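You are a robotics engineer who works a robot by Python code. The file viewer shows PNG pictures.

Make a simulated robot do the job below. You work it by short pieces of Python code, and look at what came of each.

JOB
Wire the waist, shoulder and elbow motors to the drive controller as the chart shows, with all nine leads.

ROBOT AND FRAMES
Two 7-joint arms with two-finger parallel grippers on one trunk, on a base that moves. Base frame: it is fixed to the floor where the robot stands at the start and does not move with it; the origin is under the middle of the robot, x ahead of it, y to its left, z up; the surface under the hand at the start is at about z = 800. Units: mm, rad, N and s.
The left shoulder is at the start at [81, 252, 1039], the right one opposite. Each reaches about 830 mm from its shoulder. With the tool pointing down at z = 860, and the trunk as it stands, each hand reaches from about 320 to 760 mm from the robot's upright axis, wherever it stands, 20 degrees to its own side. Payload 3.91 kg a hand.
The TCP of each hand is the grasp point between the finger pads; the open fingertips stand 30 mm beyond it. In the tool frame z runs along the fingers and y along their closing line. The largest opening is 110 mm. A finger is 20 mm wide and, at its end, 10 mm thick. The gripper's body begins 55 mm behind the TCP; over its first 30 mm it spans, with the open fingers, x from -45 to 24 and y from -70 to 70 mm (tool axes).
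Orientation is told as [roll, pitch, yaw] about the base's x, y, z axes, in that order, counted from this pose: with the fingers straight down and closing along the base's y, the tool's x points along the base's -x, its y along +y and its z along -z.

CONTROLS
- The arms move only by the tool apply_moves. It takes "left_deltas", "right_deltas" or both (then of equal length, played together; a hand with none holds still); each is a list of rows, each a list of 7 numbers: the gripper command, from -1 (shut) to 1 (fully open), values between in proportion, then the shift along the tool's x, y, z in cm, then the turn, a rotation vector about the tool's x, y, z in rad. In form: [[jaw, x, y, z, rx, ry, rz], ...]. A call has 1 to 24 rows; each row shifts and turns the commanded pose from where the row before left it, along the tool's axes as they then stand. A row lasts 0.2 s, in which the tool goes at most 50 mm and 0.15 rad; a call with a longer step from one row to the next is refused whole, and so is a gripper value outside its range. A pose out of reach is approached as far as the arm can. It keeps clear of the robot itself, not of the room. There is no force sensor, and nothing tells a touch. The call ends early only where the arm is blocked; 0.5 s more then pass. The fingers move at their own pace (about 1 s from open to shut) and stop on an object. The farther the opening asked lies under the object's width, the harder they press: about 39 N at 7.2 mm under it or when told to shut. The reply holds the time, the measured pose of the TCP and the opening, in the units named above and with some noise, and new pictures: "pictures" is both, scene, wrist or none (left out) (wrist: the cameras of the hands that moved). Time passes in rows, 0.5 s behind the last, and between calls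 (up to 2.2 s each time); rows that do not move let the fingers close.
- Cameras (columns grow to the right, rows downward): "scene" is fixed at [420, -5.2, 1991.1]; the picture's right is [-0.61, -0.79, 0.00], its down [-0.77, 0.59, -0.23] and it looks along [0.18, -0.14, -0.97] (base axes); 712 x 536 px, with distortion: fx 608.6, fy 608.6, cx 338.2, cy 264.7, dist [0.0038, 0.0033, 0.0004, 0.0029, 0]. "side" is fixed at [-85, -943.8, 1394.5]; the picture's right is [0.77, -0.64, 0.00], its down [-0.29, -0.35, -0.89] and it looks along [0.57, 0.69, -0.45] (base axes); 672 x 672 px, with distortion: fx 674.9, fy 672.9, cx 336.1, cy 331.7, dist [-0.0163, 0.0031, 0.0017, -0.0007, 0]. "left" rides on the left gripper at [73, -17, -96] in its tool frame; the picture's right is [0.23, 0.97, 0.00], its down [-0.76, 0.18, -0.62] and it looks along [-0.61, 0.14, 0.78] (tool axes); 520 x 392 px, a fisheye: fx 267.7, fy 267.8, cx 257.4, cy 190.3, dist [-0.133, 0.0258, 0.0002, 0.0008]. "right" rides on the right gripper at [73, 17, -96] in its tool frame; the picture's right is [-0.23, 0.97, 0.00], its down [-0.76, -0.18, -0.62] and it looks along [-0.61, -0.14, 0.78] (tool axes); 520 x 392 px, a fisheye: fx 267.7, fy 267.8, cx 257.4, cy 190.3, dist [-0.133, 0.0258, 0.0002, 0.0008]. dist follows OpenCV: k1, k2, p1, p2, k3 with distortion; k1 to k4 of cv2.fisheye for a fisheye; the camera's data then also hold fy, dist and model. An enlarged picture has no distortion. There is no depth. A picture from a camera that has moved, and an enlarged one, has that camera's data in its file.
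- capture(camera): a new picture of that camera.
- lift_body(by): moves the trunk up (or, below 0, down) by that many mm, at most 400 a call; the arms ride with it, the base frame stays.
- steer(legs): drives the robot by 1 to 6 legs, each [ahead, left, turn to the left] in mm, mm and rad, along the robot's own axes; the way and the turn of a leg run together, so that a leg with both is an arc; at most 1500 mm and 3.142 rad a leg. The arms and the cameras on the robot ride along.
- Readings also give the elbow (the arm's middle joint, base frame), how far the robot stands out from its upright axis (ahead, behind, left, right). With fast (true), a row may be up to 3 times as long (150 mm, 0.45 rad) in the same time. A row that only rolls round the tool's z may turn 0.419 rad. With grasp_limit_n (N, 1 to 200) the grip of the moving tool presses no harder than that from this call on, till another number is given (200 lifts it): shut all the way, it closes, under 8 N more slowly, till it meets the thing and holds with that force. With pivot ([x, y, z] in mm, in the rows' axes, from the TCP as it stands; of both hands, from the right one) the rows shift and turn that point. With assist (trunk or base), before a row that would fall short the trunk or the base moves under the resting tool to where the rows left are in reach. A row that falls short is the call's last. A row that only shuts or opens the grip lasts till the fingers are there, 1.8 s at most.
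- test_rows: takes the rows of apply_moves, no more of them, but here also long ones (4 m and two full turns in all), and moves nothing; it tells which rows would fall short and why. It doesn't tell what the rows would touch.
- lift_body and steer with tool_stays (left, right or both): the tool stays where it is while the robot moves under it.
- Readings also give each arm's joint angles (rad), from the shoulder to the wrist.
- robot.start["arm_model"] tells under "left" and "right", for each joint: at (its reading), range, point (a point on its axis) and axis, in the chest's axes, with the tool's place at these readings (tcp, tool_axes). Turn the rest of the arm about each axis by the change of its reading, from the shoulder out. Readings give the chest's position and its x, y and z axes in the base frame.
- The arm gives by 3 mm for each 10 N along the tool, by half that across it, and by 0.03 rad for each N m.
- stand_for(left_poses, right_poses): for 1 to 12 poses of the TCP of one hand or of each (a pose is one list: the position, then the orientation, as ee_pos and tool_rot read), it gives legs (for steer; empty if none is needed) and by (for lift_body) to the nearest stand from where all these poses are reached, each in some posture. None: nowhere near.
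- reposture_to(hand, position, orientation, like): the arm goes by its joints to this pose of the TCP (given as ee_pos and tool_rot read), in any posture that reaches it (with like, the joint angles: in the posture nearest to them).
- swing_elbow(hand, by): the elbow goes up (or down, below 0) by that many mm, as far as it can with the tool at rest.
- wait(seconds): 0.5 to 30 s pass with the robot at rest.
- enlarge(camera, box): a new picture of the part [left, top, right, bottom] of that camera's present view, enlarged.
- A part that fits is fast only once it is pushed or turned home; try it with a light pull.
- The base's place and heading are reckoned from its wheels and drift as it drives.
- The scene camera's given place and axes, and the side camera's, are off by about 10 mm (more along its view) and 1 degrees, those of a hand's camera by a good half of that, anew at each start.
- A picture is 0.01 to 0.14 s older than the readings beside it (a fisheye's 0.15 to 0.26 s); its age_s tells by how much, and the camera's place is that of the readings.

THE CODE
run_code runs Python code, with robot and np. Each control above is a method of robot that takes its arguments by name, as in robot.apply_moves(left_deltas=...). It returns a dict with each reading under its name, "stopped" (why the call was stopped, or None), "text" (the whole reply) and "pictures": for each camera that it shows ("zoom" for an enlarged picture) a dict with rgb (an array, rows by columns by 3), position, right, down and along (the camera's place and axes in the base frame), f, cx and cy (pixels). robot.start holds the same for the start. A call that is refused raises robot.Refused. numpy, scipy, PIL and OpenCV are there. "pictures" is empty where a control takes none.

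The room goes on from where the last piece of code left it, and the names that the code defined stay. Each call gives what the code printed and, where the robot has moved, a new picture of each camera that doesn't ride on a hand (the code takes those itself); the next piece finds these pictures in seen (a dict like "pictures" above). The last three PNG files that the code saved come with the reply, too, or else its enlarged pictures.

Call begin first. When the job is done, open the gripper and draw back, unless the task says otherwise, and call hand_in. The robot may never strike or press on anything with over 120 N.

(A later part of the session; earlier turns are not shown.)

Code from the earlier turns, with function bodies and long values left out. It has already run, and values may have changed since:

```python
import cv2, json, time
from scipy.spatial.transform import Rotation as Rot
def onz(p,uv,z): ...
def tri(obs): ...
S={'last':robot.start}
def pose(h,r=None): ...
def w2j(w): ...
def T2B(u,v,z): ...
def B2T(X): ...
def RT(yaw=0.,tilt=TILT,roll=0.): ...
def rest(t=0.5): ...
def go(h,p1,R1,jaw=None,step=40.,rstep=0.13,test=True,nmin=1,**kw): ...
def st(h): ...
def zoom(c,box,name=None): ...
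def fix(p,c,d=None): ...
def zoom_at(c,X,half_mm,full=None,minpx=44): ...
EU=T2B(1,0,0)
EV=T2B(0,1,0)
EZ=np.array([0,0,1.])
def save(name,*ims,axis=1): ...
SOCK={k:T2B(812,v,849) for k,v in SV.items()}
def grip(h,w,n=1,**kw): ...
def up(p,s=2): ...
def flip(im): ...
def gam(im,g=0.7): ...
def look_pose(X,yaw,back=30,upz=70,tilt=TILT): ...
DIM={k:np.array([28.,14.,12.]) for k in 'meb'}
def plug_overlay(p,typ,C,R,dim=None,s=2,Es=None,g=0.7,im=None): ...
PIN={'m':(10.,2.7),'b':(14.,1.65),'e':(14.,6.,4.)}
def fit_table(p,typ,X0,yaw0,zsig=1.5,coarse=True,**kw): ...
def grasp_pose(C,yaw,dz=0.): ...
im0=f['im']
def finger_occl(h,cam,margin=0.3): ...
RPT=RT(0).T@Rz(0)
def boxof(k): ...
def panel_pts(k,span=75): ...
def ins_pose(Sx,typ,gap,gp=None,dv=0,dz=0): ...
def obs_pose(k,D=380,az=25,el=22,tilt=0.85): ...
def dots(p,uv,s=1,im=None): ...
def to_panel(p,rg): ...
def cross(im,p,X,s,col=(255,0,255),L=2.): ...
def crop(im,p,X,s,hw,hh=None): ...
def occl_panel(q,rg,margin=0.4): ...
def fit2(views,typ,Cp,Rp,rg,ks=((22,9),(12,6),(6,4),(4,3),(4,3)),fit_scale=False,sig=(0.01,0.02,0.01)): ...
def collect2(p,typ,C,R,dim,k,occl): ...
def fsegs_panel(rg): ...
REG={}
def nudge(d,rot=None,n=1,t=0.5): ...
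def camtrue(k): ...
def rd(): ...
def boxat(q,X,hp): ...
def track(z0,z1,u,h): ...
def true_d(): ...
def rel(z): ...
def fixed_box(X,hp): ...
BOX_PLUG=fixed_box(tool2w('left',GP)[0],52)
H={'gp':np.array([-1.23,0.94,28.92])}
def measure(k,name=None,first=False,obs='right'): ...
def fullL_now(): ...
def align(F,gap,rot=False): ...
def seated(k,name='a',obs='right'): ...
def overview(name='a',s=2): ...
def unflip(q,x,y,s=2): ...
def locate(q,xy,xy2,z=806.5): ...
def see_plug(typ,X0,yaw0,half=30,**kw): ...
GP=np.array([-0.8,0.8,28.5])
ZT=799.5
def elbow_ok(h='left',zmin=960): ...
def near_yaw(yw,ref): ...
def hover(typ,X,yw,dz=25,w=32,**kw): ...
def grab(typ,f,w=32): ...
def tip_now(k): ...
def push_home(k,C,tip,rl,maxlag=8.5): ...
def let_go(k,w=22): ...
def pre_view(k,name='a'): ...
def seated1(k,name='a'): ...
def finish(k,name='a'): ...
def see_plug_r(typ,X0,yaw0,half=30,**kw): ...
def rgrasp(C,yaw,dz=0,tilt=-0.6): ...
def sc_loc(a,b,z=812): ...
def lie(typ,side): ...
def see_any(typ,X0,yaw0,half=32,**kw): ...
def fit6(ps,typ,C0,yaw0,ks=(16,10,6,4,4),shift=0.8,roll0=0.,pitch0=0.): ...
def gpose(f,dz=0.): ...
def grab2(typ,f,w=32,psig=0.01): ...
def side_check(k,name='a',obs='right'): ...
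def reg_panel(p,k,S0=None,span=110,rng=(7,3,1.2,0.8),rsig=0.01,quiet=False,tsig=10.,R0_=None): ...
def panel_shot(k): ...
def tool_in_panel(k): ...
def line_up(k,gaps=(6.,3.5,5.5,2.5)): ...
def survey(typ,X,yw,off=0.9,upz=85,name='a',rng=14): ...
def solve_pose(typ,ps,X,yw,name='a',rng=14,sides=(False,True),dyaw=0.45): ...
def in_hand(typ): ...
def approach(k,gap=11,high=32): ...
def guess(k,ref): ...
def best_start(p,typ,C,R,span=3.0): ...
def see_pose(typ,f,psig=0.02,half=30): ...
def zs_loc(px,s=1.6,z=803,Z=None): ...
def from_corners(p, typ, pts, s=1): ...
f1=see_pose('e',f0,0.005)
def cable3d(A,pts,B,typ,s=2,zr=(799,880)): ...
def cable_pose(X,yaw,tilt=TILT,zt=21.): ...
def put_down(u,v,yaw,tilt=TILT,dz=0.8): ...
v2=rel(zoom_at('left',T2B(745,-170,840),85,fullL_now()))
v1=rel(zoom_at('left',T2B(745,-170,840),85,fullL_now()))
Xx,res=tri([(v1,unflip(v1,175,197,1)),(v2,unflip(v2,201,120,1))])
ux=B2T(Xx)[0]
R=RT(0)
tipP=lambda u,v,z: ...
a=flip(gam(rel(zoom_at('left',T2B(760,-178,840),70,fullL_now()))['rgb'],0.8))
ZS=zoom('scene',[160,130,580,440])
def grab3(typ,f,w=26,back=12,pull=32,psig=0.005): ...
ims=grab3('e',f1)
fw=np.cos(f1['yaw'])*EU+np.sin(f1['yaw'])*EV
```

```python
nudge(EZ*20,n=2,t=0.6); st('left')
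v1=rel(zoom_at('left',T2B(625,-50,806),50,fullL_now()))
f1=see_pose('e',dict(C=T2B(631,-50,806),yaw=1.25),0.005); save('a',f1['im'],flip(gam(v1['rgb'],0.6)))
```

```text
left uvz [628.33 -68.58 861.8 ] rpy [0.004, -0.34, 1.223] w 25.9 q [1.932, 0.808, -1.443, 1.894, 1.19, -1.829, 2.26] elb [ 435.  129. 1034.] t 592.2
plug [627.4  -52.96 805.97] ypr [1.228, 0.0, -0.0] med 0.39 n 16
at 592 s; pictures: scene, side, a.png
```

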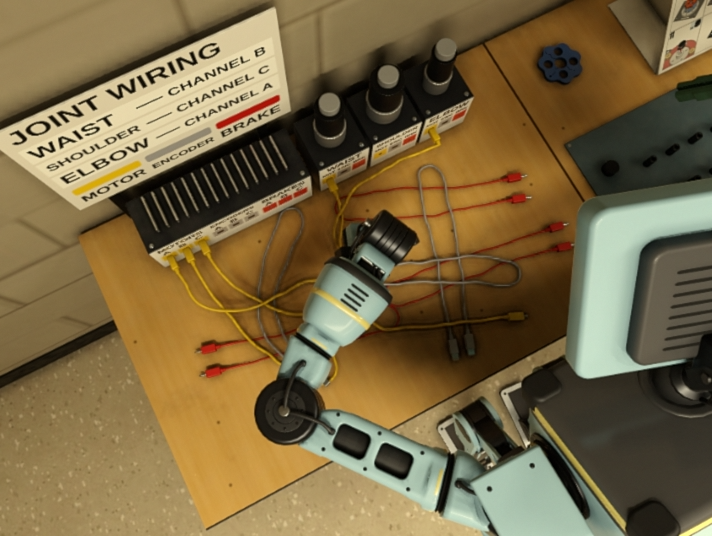

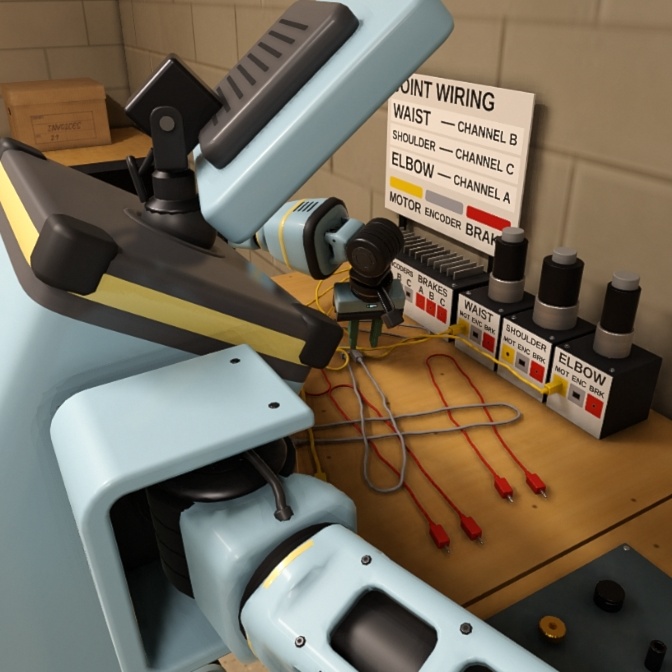

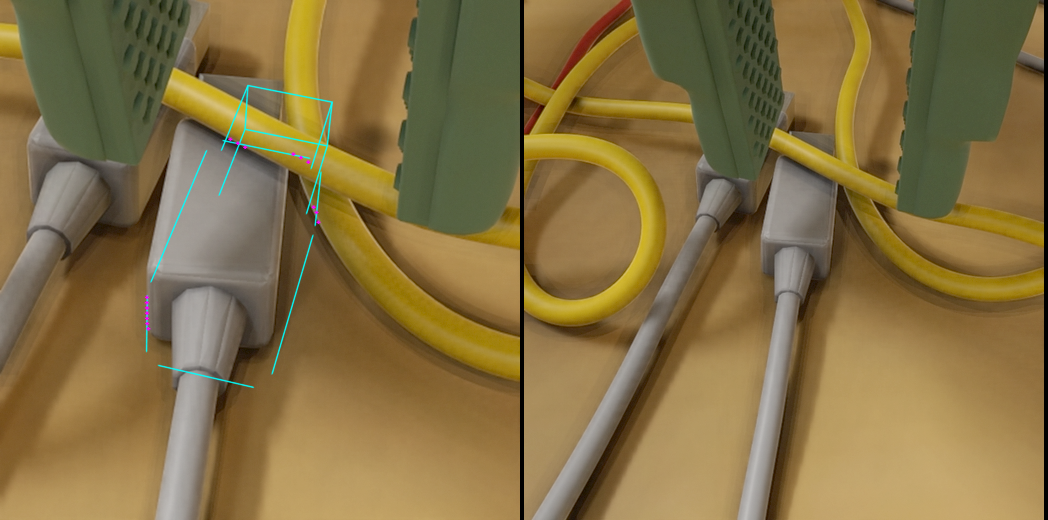

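```python
def pinch_table(X,yaw,w=16,tilt=0.08,zt=1.3,show='a'):
    R=RT(yaw,tilt); P=np.array([X[0],X[1],ZT+zt])-R@np.array([10 if tilt>0 else 0,0.9,30.])+R@np.array([10.,0,0])*[1,1,0]
    go('left',P+EZ*30,R,jaw=w2j(w),step=20); elbow_ok(); rest(0.5); go('left',P,R,step=10); rest(0.6)
    im=flip(gam(zoom('left',BOX_PLUG)['rgb'],0.6)); grip('left',0); rest(); print('pinched',S['last']['left_width']); return P,R,im
A_,B_=onz(v1,[unflip(v1,789-524,296,1),unflip(v1,772-524,400,1)],ZT+5.5); print(B2T(A_),B2T(B_))
d=(A_-B_)/np.linalg.norm(A_-B_); ywc=np.arctan2(d@EV,d@EU); Xc=A_-d*22
P,R,im=pinch_table(Xc,ywc); st('left')
if 1.5<S['last']['left_width']<5:
    go('left',P-d*45+EZ*3,R,step=10); go('left',P-d*90+EU*35+EZ*1.5,RT(ywc-0.05,0.08),step=10); rest()
    grip('left',20); p,R=pose('left'); go('left',p+EZ*70,RT(ywc),step=20,jaw=w2j(60)); rest(0.6)
v1=rel(zoom_at('left',T2B(625,-110,806),80,fullL_now())); save('a',im,flip(gam(v1['rgb'],0.6)))
```

```text
[621.7  -69.95 805.  ] [617.25 -92.44 805.  ]
pinched 3.1
left uvz [618.   -95.12 830.3 ] rpy [0.004, -0.079, 1.379] w 3.1 q [1.834, 0.829, -1.368, 1.855, 1.33, -1.676, 2.377] elb [ 422.  135. 1008.] t 596.7
at 603 s; pictures: scene, side, a.png
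```

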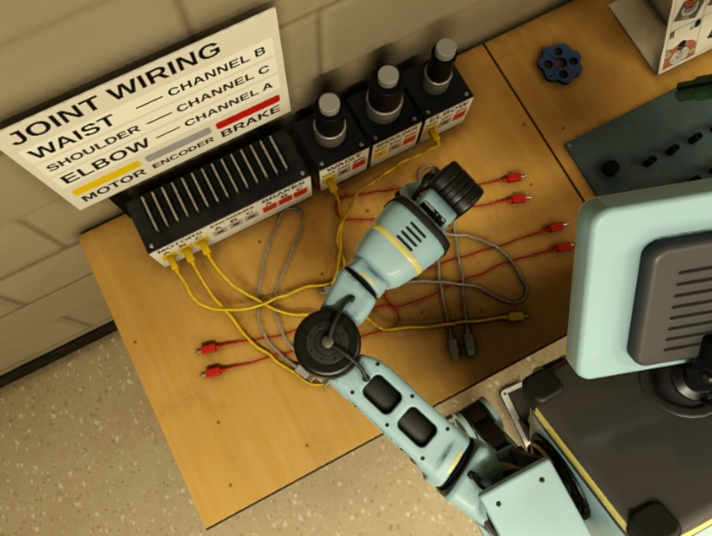

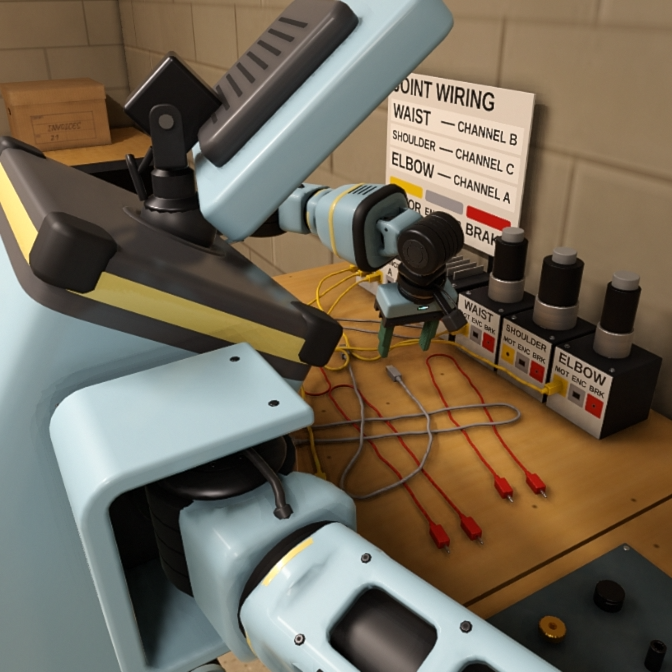

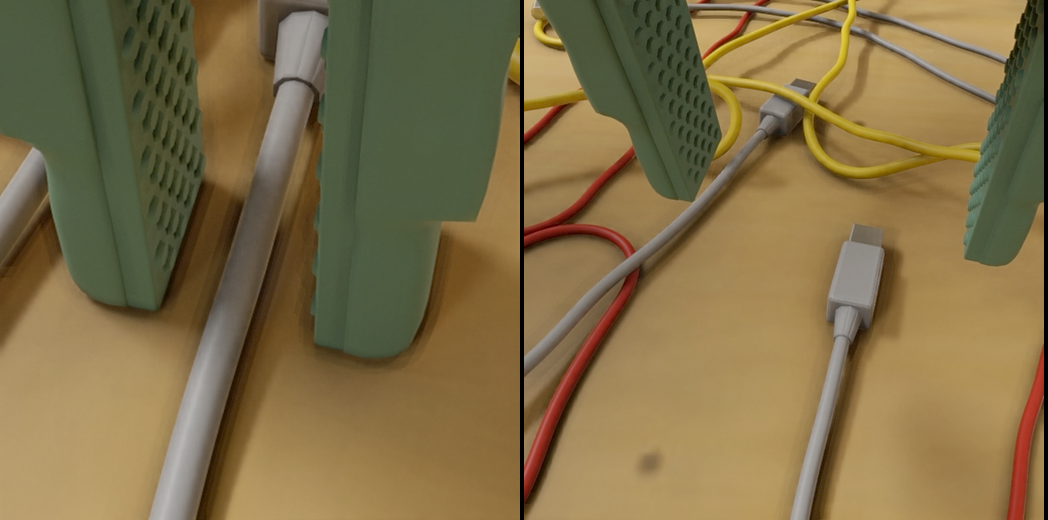

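```python
X,yw=locate(v1,(855-524,280),(867-524,232),z=808) if False else (None,None)
A_,B_=onz(v1,[unflip(v1,853-524,285,1),unflip(v1,864-524,250,1)],ZT+12); X=A_-EZ*6; d=B2T(B_-A_); yw=np.arctan2(d[1],d[0]); print(B2T(X),yw)
f=survey('e',X,yw,off=-0.8,name=None)
assert not f['side']
ims=grab2('e',f,w=30); save('a',f['ims'][0],*ims)
p,R=pose('left'); go('left',T2B(660,-160,930),RT(0.5),step=20)
go('right',*obs_pose('eW')); elbow_ok('right',990)
def approach(k,gap=11,up_gap=8,high=20):
    Sx=REG.get(('left',k),SOCK[k]); P,R=ins_pose(Sx,k[0],gap+up_gap,H['gp'])
    go('left',P+EZ*70-EU*30,R,step=25); elbow_ok(); go('left',P+EZ*high,R,step=15); rest(0.6); REG['left',k]=Sx
    rl=reg_panel(panel_shot(k),k,Sx,rng=(9,5,3,1.2,0.8),tsig=6); REG['left',k]=rl['S']; assert rl['n']>35 and rl['med']<0.08
    R=rl['R']@RPT.T; P=rl['S']-rl['R'][:,0]*(DIM[k[0]][0]/2+PIN[k[0]][0]+gap)-R@H['gp']
    if up_gap>2: go('left',P+EZ*high*0.6,R,step=8)
    go('left',P,R,step=8); rest(0.6); st('left')
guess('eW','mS'); approach('eW',7); F=measure('eW',None,True); im=side_check('eW',None); save('b',F['im'][0],im)
```

```text
[ 644.92 -143.16  805.5 ] 1.3403844138642218
flat ypr [1.387, -0.002, -0.021] [[648.4, -135.4, 803.9], [646.9, -136.1, 806.0]] err 0.29 n 127
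side ypr [1.359, -0.119, -0.044] [[643.8, -140.4, 811.5], [646.3, -145.0, 815.3]] err 0.79 n 107
plug [ 646.83 -134.65  805.67] ypr [1.389, 0.002, -0.012] med 0.20 n 63
plug [ 647.2  -134.49  806.02] ypr [1.385, 0.002, -0.012] med 0.23 n 64
plug [ 646.1  -134.52  805.93] ypr [1.388, 0.003, -0.01] med 0.19 n 62
plug [ 647.71 -133.58  806.33] ypr [1.387, 0.003, -0.009] med 0.25 n 64
before closing, in tool [-0.21  0.89 29.94]
width 13.7
in hand [-0.16  0.95 29.5 ] shift [-0.2   0.    0.39] pitch 0.013 n 41 med 0.22
panel eW [ 807.88 -151.94  848.3 ] rot [-0.01, 0.006, 0.005] n 41 med 0.014 sd [0.11 0.05 0.1 ]
left uvz [ 763.14 -152.87  877.3 ] rpy [-0.014, -0.342, 0.011] w 13.7 q [2.117, 0.586, -1.628, 1.468, 1.311, -1.292, 0.934] elb [ 478.   67. 1073.] t 624.7
fit2 C [-34.48   0.63   0.45] rot [-0.006, 0.031, 0.0] tip [-6.67  0.63 -0.4 ] scale 1.000 n [37, 25] med 0.066
   in hand [-0.42  1.01 30.  ] | panel L [ 808.1 -152.6  848.4] 32 0.01 R 87 0.03
tip [-7.17  0.6   0.92] px/mm 12.7
at 625 s; pictures: scene, side, a.png, b.png
```

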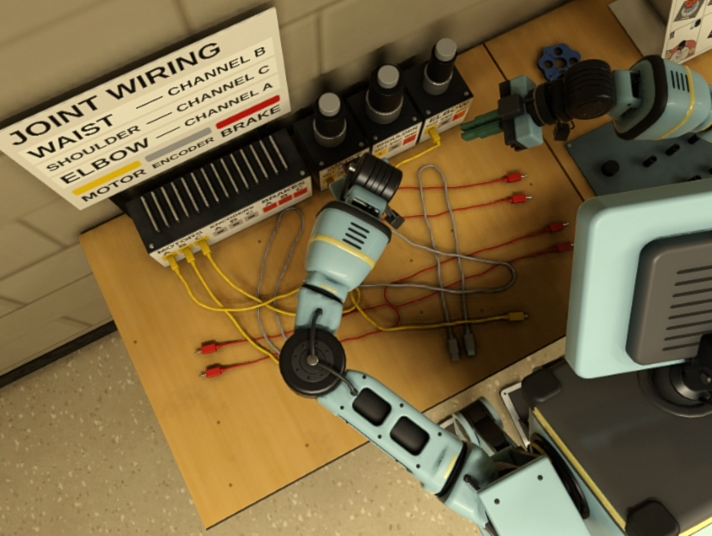

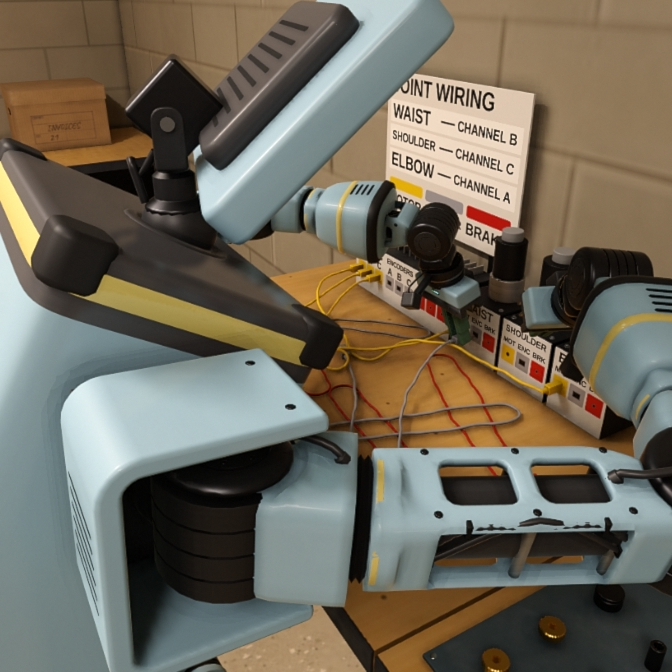

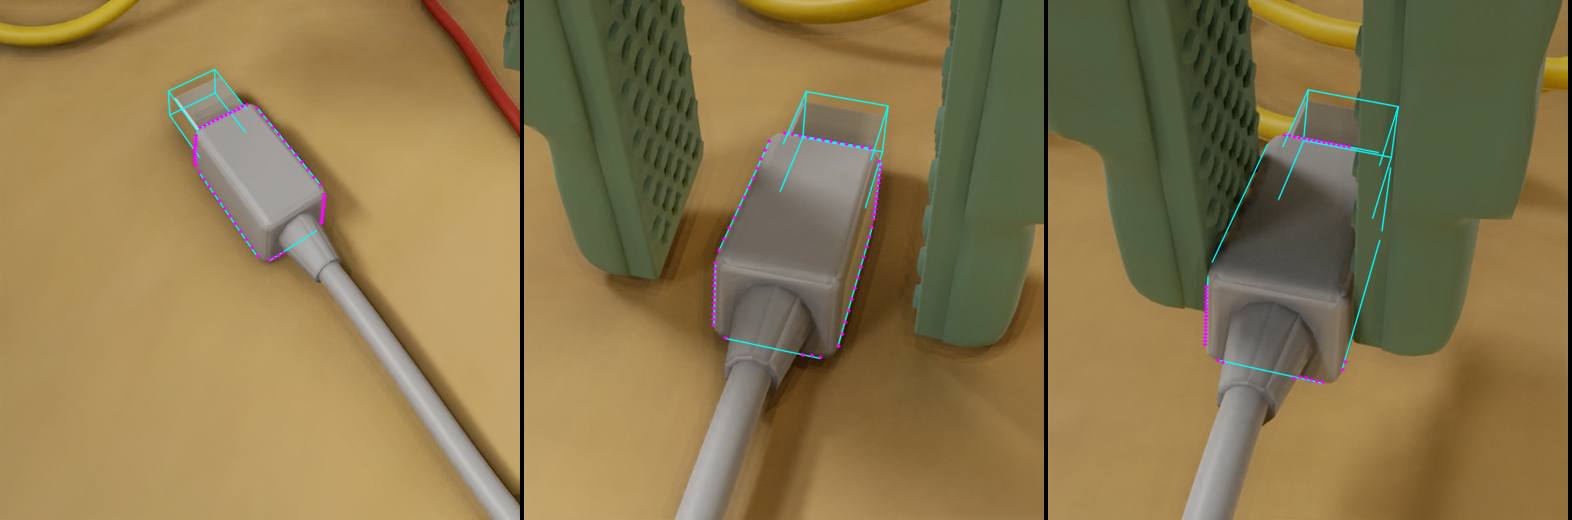

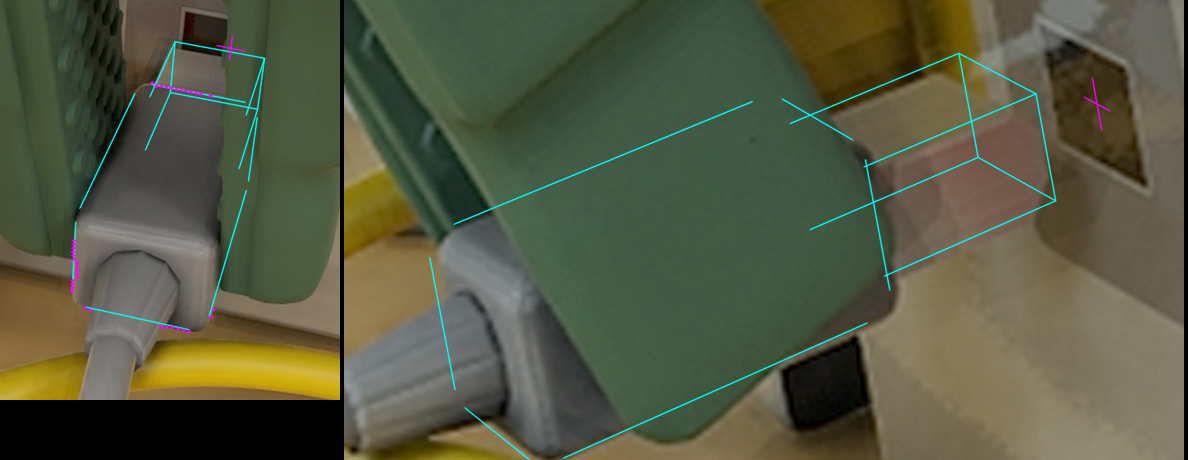

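```python
def RPH(): return RPT@Rot.from_rotvec([0,H.get('pitch',0.),0]).as_matrix()
def tip_now(k):
    C,rl=tool_in_panel(k); p,R=pose('left'); Rp=rl['R'].T@R@RPH()
    return C,C+Rp[:,0]*(DIM[k[0]][0]/2+PIN[k[0]][0]),rl
def side_check(k,name='a',obs='right'):
    C,tip,rl=tip_now(k); p,R=pose('left'); Rp=rl['R'].T@R@RPH()
    pr=fix(zoom_at(obs,REG.get((obs,k),SOCK[k])-EU*14,60),obs); rr=reg_panel(pr,k,REG.get((obs,k)),quiet=True); REG[obs,k]=rr['S']; qr=to_panel(pr,rr)
    b=cross(plug_overlay(qr,k[0],C,Rp,s=4),qr,np.zeros(3),4); print('tip',tip,'px/mm %.1f'%(4*qr['f']/np.linalg.norm(qr['position'])))
    im=flip(crop(b,qr,C+[8,0,0],4,420,230))
    if name: save(name,im)
    return im
def level(k):
    C,tip,rl=tip_now(k); p,R=pose('left'); rv=Rot.from_matrix(rl['R']@(R@RPH()).T).as_rotvec(); tw=rl['R']@tip+rl['S']
    nudge(-np.cross(rv,tw-p),rv,t=0.6)
H['gp']=np.array([-0.42,0.97,30.0]); H['pitch']=0.022; PIN['e']=(14.,6.,3.75)
level('eW'); im=side_check('eW',None)
ok=finish('eW',None); z=zoom_at('right',REG['right','eW']-EU*14,40); save('a',im); save('b',flip(gam(up(z,2))[200:840]))
```

```text
tip [-6.55  0.64 -0.99] px/mm 12.7
  tip [-2.58  0.69  0.81] aim [-2.52  0.14  0.16] spread [0.52 0.45 0.66] 32 sd [0.2  0.13 0.16]
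  push C [-25.32   0.31  -0.12] in 2.5 lag 0.5 pitch -0.359
  push C [-23.14  -0.17  -0.  ] in 4.7 lag 1.8 pitch -0.358
  push C [-20.37  -0.26   0.09] in 7.4 lag 2.6 pitch -0.357
  push C [-18.7   -0.24   0.22] in 9.1 lag 4.4 pitch -0.348
  push C [-14.96  -0.12   0.2 ] in 12.9 lag 4.1 pitch -0.351
  push C [-14.09   0.04   0.28] in 13.7 lag 5.3 pitch -0.349
  push C [-14.02  -0.03   0.31] in 13.8 lag 7.2 pitch -0.344
  light pull C [-14.07  -0.01  -0.11] -0.366
home: True
seated eW [-13.73   0.17   0.02] [-0.007, -0.153, 0.012] 58
at 644 s; pictures: scene, side, a.png, b.png
```

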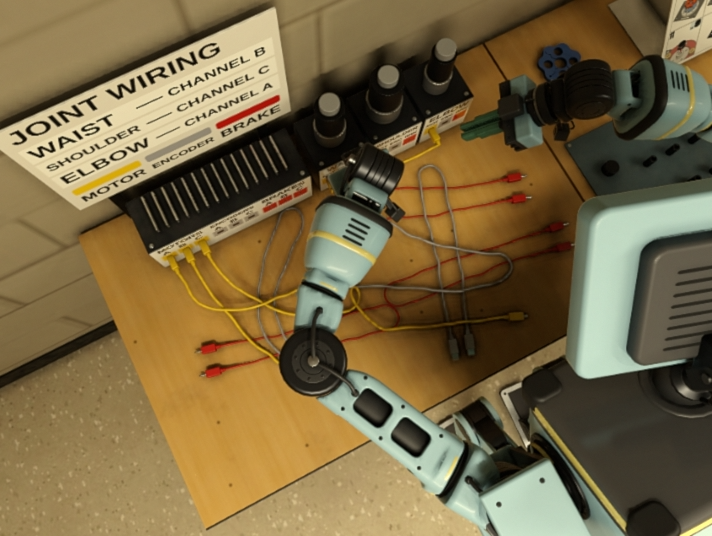

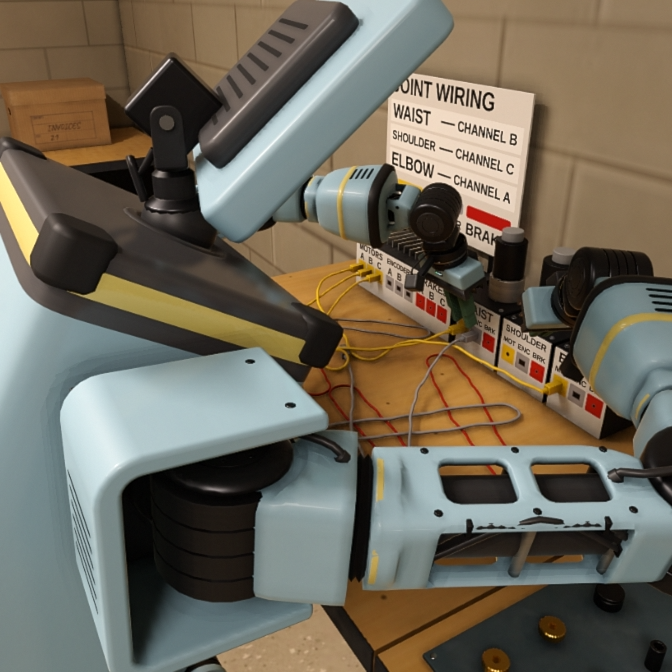

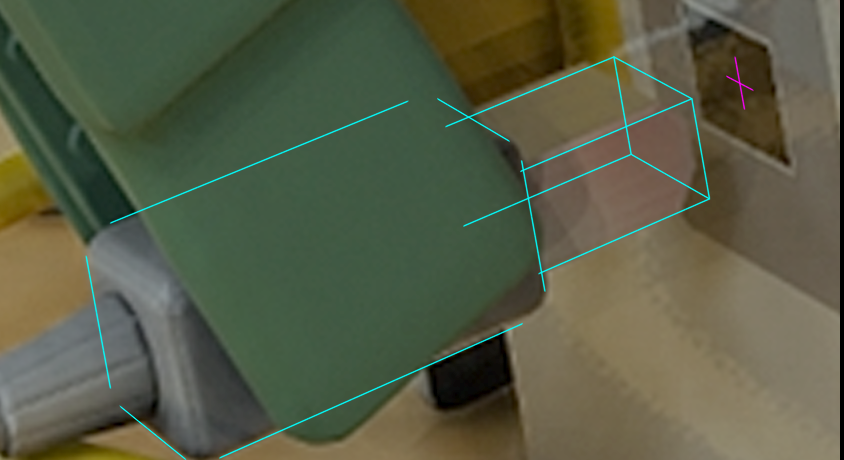

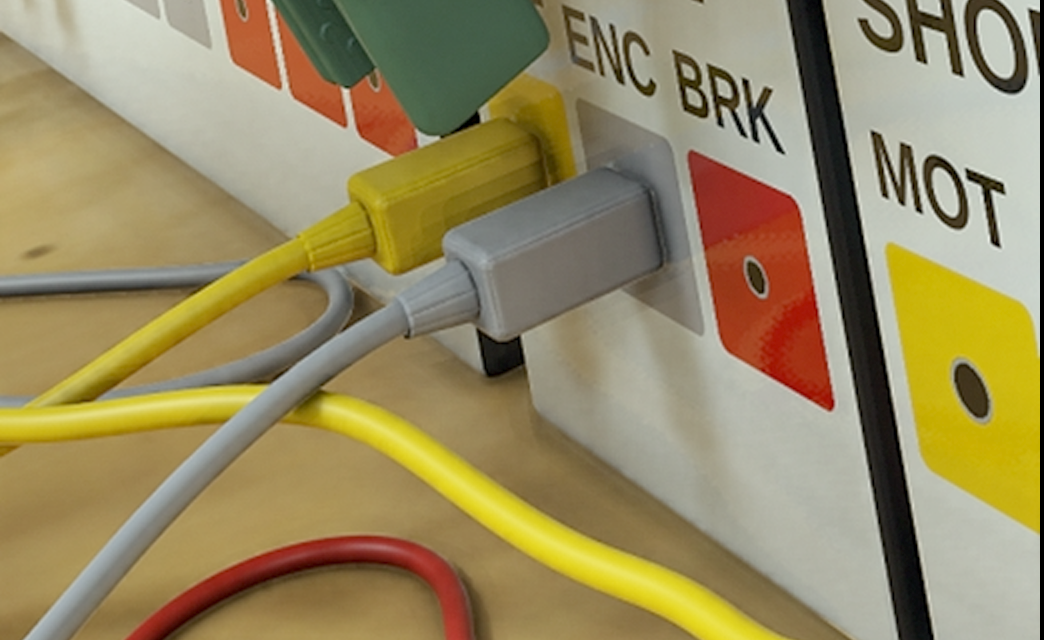

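```python
H['pitch']=0.
go('right',T2B(640,-600,1050),RT(1.0,0.8)); go('right',T2B(590,-700,1060),RT(0.8,0.7))
go('left',T2B(690,-150,950),RT(0.2),jaw=w2j(80)); go('left',*look_pose(T2B(610,-50,806),1.1,back=30,upz=115)); rest(0.6)
v1=rel(zoom_at('left',T2B(605,-70,806),85,fullL_now())); save('a',flip(gam(up(v1,2),0.7)))
```

```text
at 651 s; pictures: scene, side, a.png
```

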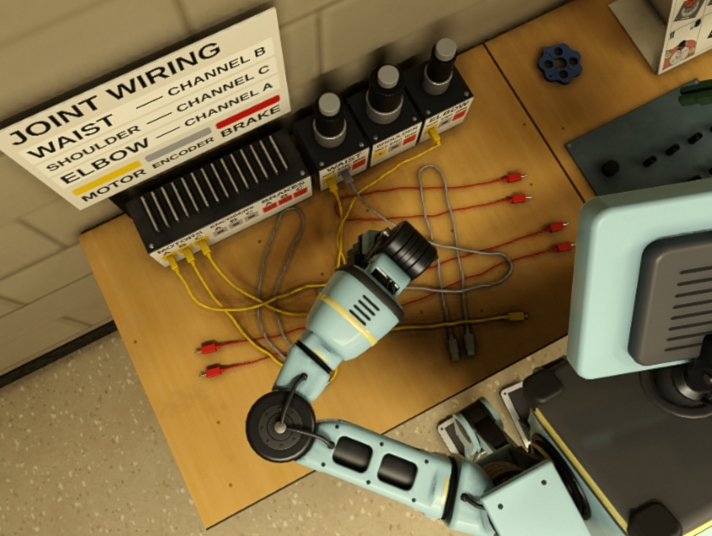

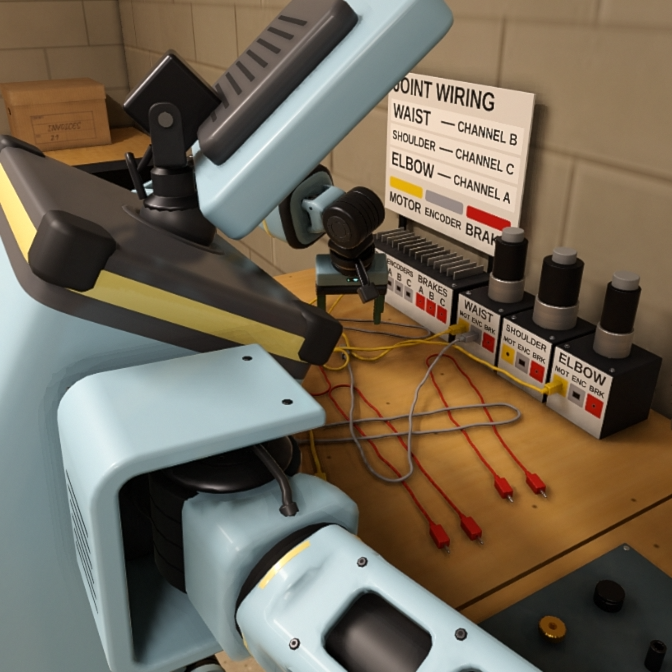

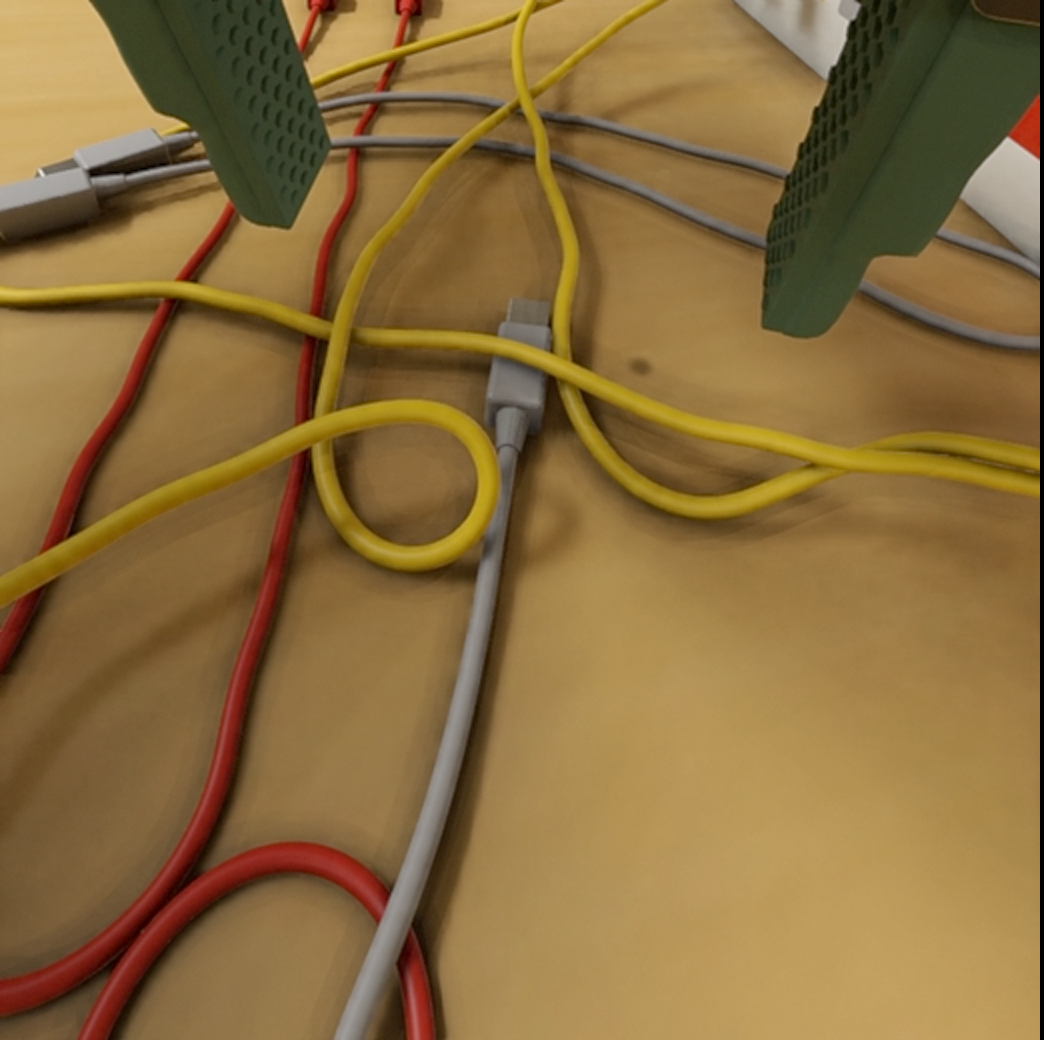

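```python
A_,B_,Cc,Yb=onz(v1,[unflip(v1,478,650),unflip(v1,450,770),unflip(v1,518,372),unflip(v1,700,508)],ZT+4.5); print(B2T(np.array([A_,B_,Cc,Yb])))
d=(A_-B_)/np.linalg.norm(A_-B_); ywc=np.arctan2(d@EV,d@EU); Xc=(A_+B_)/2; print(ywc)
P,R,im=pinch_table(Xc,ywc); st('left')
if 1.5<S['last']['left_width']<5:
    go('left',P-d*40+EU*15+EZ*4,R,step=10); go('left',P-d*78+EU*62+EZ*2,RT(1.45,0.08),step=10); rest()
    grip('left',20); p,R=pose('left'); go('left',p+EZ*70,RT(1.3),step=20,jaw=w2j(60)); rest(0.6)
v1=rel(zoom_at('left',T2B(625,-110,806),80,fullL_now())); save('a',im,flip(gam(v1['rgb'],0.6)))
```

```text
[[ 589.53  -92.67  804.  ]
 [ 580.77 -111.11  804.  ]
 [ 613.99  -25.55  804.  ]
 [ 647.39  -73.44  804.  ]]
1.1272491959972024
pinched 3.5
left uvz [ 584.73 -104.62  832.3 ] rpy [0.0, -0.073, 1.123] w 3.5 q [1.993, 0.885, -1.59, 2.004, 1.393, -1.543, 2.25] elb [ 418.  146. 1049.] t 655.2
at 662 s; pictures: scene, side, a.png
```

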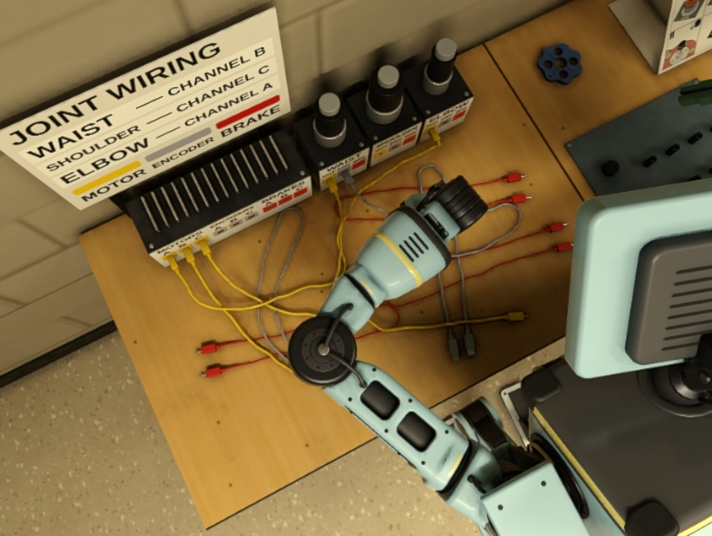

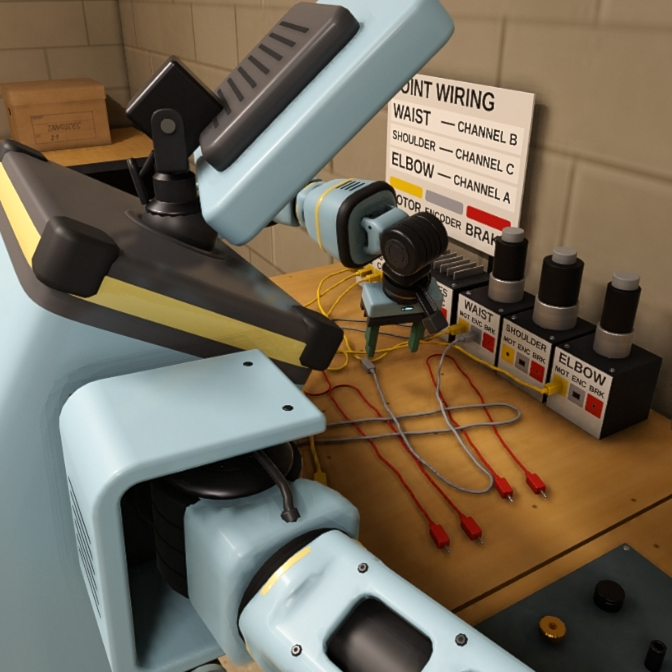

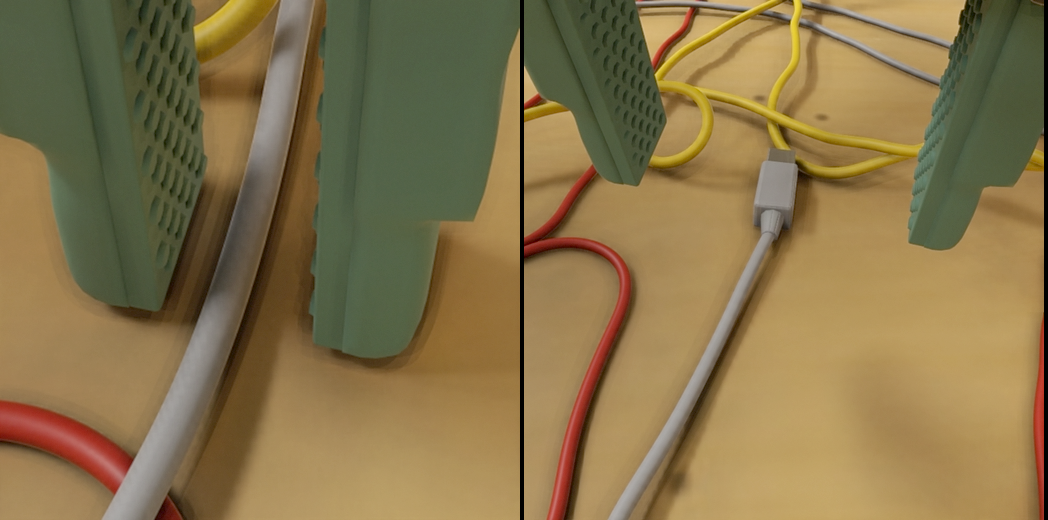

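```python
A_,B_=onz(v1,[unflip(v1,776-524,185,1),unflip(v1,781-524,160,1)],ZT+12); X=A_-EZ*6; d=B2T(B_-A_); yw=np.arctan2(d[1],d[0]); print(B2T(X),yw)
f=survey('e',X,yw,off=-0.8,name=None,upz=95)
assert not f['side']
ims=grab2('e',f,w=26); save('a',f['ims'][0],*ims); H['pitch']=0.
p,R=pose('left'); go('left',p+EZ*70-EV*15,R,step=20); go('left',T2B(640,40,980),RT(1.0),step=25); go('left',T2B(660,230,970),RT(0.7),step=25); rest(); st('left')
```

```text
[622.68 -95.15 805.5 ] 1.3966930407004865
flat ypr [1.421, 0.004, -0.013] [[624.0, -91.3, 804.4], [621.4, -92.4, 805.6]] err 0.29 n 128
side ypr [1.387, -0.147, -0.041] [[619.4, -96.4, 813.2], [621.4, -99.8, 814.2]] err 0.82 n 106
plug [622.26 -92.38 805.74] ypr [1.421, 0.007, -0.008] med 0.22 n 63
plug [621.9  -91.18 804.57] ypr [1.419, 0.004, -0.008] med 0.14 n 63
plug [623.05 -90.98 805.45] ypr [1.419, -0.0, -0.009] med 0.24 n 62
plug [622.03 -91.65 805.58] ypr [1.419, -0.002, -0.009] med 0.18 n 63
before closing, in tool [-1.83  0.55 28.27]
width 14.0
in hand [-1.85  0.95 28.4 ] shift [ 0.07  0.   -0.11] pitch 0.018 n 31 med 0.18
left uvz [663.2 229.6 967.8] rpy [0.004, -0.354, 0.698] w 14.0 q [2.337, 1.274, -1.648, 1.47, 1.346, -1.491, 0.888] elb [ 309.  218. 1104.] t 679.5
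at 679 s; pictures: scene, side, a.png
```

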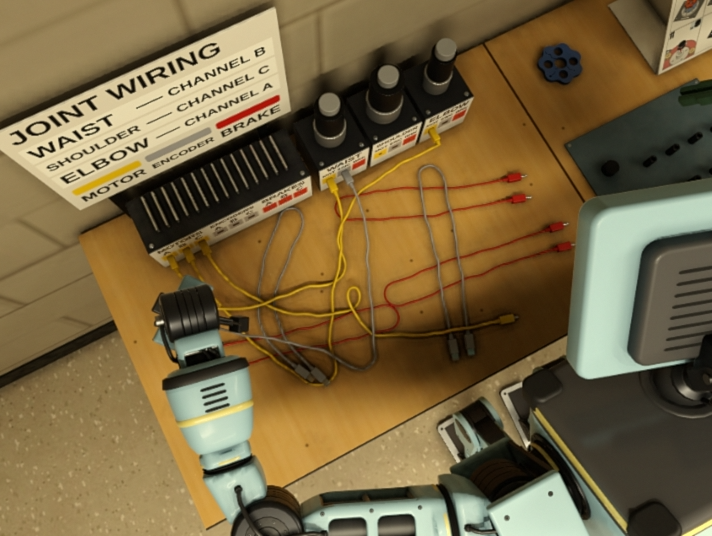

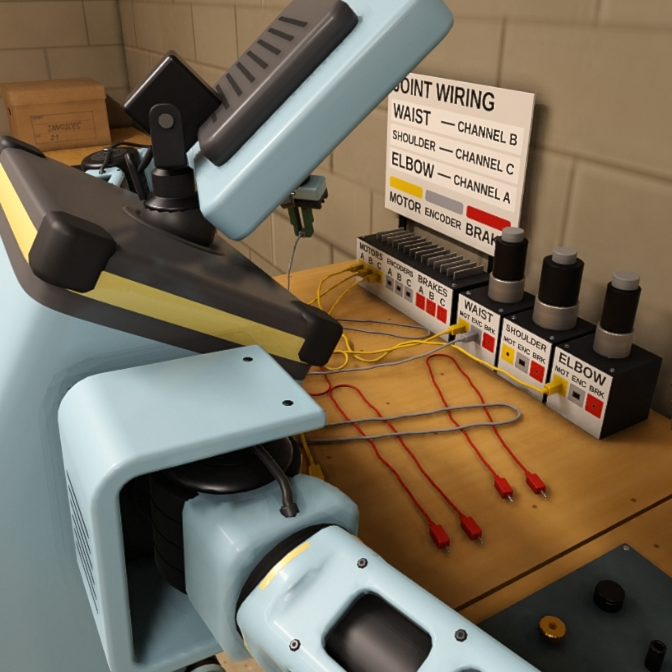

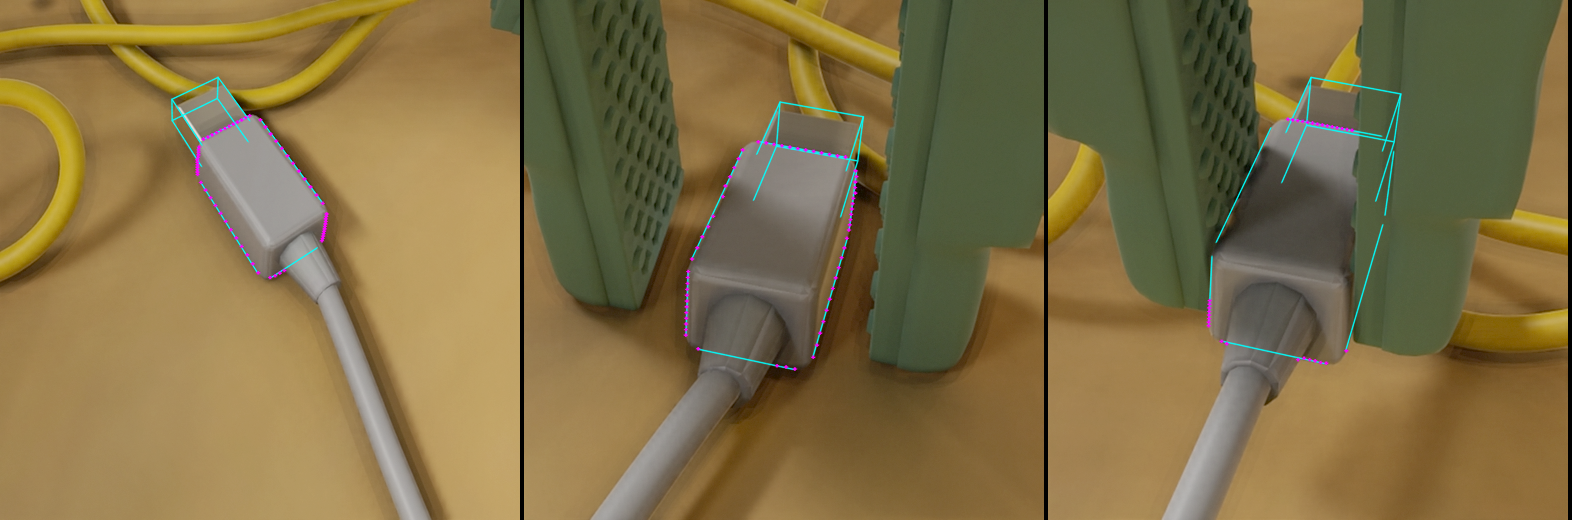

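```python
H['pitch']=0.012
go('left',T2B(700,100,960),RT(0.1),step=25)
guess('eB','mC'); approach('eB',9); g=pre_view('eB','a'); 
assert np.linalg.norm(g-H['gp'])<1.0
H['gp']=(H['gp']+g)/2; level('eB'); ok=finish('eB','b')
```

```text
panel eB [805.25  81.33 849.01] rot [-0.01, 0.002, 0.007] n 116 med 0.047 sd [0.04 0.03 0.03]
left uvz [755.26  79.07 874.1 ] rpy [-0.016, -0.347, 0.015] w 14.0 q [2.098, 0.983, -1.644, 1.363, 1.456, -1.162, 0.422] elb [ 398.  169. 1079.] t 686.1
tip [-10.22  -2.23  -0.91] 113 0.044
in hand [-2.43  0.95 29.57] shift [ 0.95  0.   -0.91] pitch 0.022 n 21 med 0.35
Traceback (most recent call last):
  File "code91", line 5, in <module>
    assert np.linalg.norm(g-H['gp'])<1.0
           ^^^^^^^^^^^^^^^^^^^^^^^^^^^^^
AssertionError
at 686 s; pictures: scene, side, a.png
```

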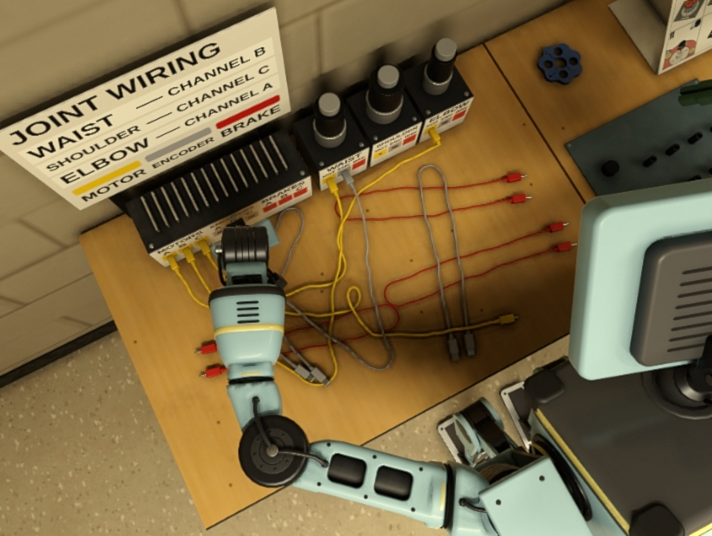

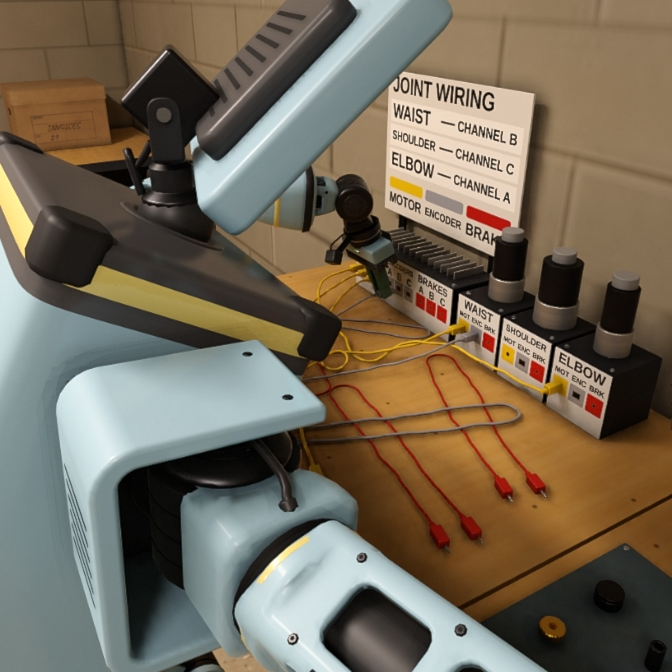

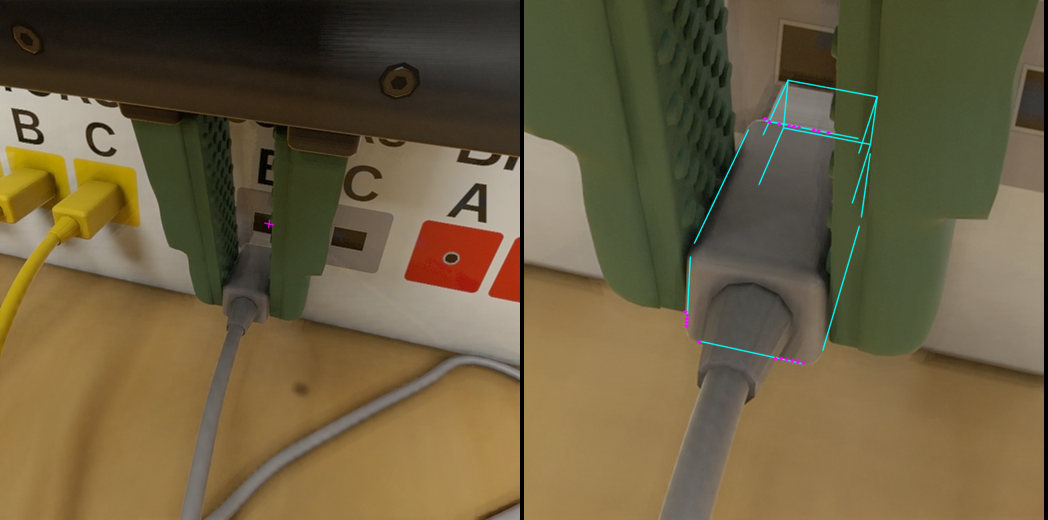

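```python
H['gp']=H['gp']+np.array([-0.15,0,0.3]); H['pitch']=0.015; level('eB'); ok=finish('eB','b')
if ok:
    H['pitch']=0.; go('left',T2B(660,150,980),RT(0),jaw=w2j(40)); go('left',T2B(600,330,1020),RT(0))
    ZS=zoom('scene',[160,130,580,440]); save('a',cv2.resize(gam(ZS['rgb'],0.8),None,fx=1.4,fy=1.4,interpolation=cv2.INTER_CUBIC))
```

```text
tip [-1.98  0.16  0.01] aim [-2.4   0.03  0.  ] spread [0.36 0.22 0.32] 120 sd [0.03 0.03 0.03]
  push C [-24.6    0.44   0.06] in 3.2 lag -0.2 pitch -0.361
  push C [-22.66   0.44   0.11] in 5.2 lag 1.3 pitch -0.357
  push C [-19.87   0.39   0.17] in 8.0 lag 2.0 pitch -0.355
  push C [-18.39   0.46   0.29] in 9.4 lag 4.1 pitch -0.351
  push C [-13.78   0.46   0.22] in 14.0 lag 3.0 pitch -0.354
  push C [-13.71   0.48   0.32] in 14.1 lag 4.9 pitch -0.347
  push C [-13.67   0.49   0.28] in 14.1 lag 6.9 pitch -0.347
  light pull C [-13.77   0.42  -0.11] -0.369
home: True
seated eB [-14.17   0.21  -0.  ] [0.003, 0.002, 0.002] 63
at 709 s; pictures: scene, side, b.png, a.png
```

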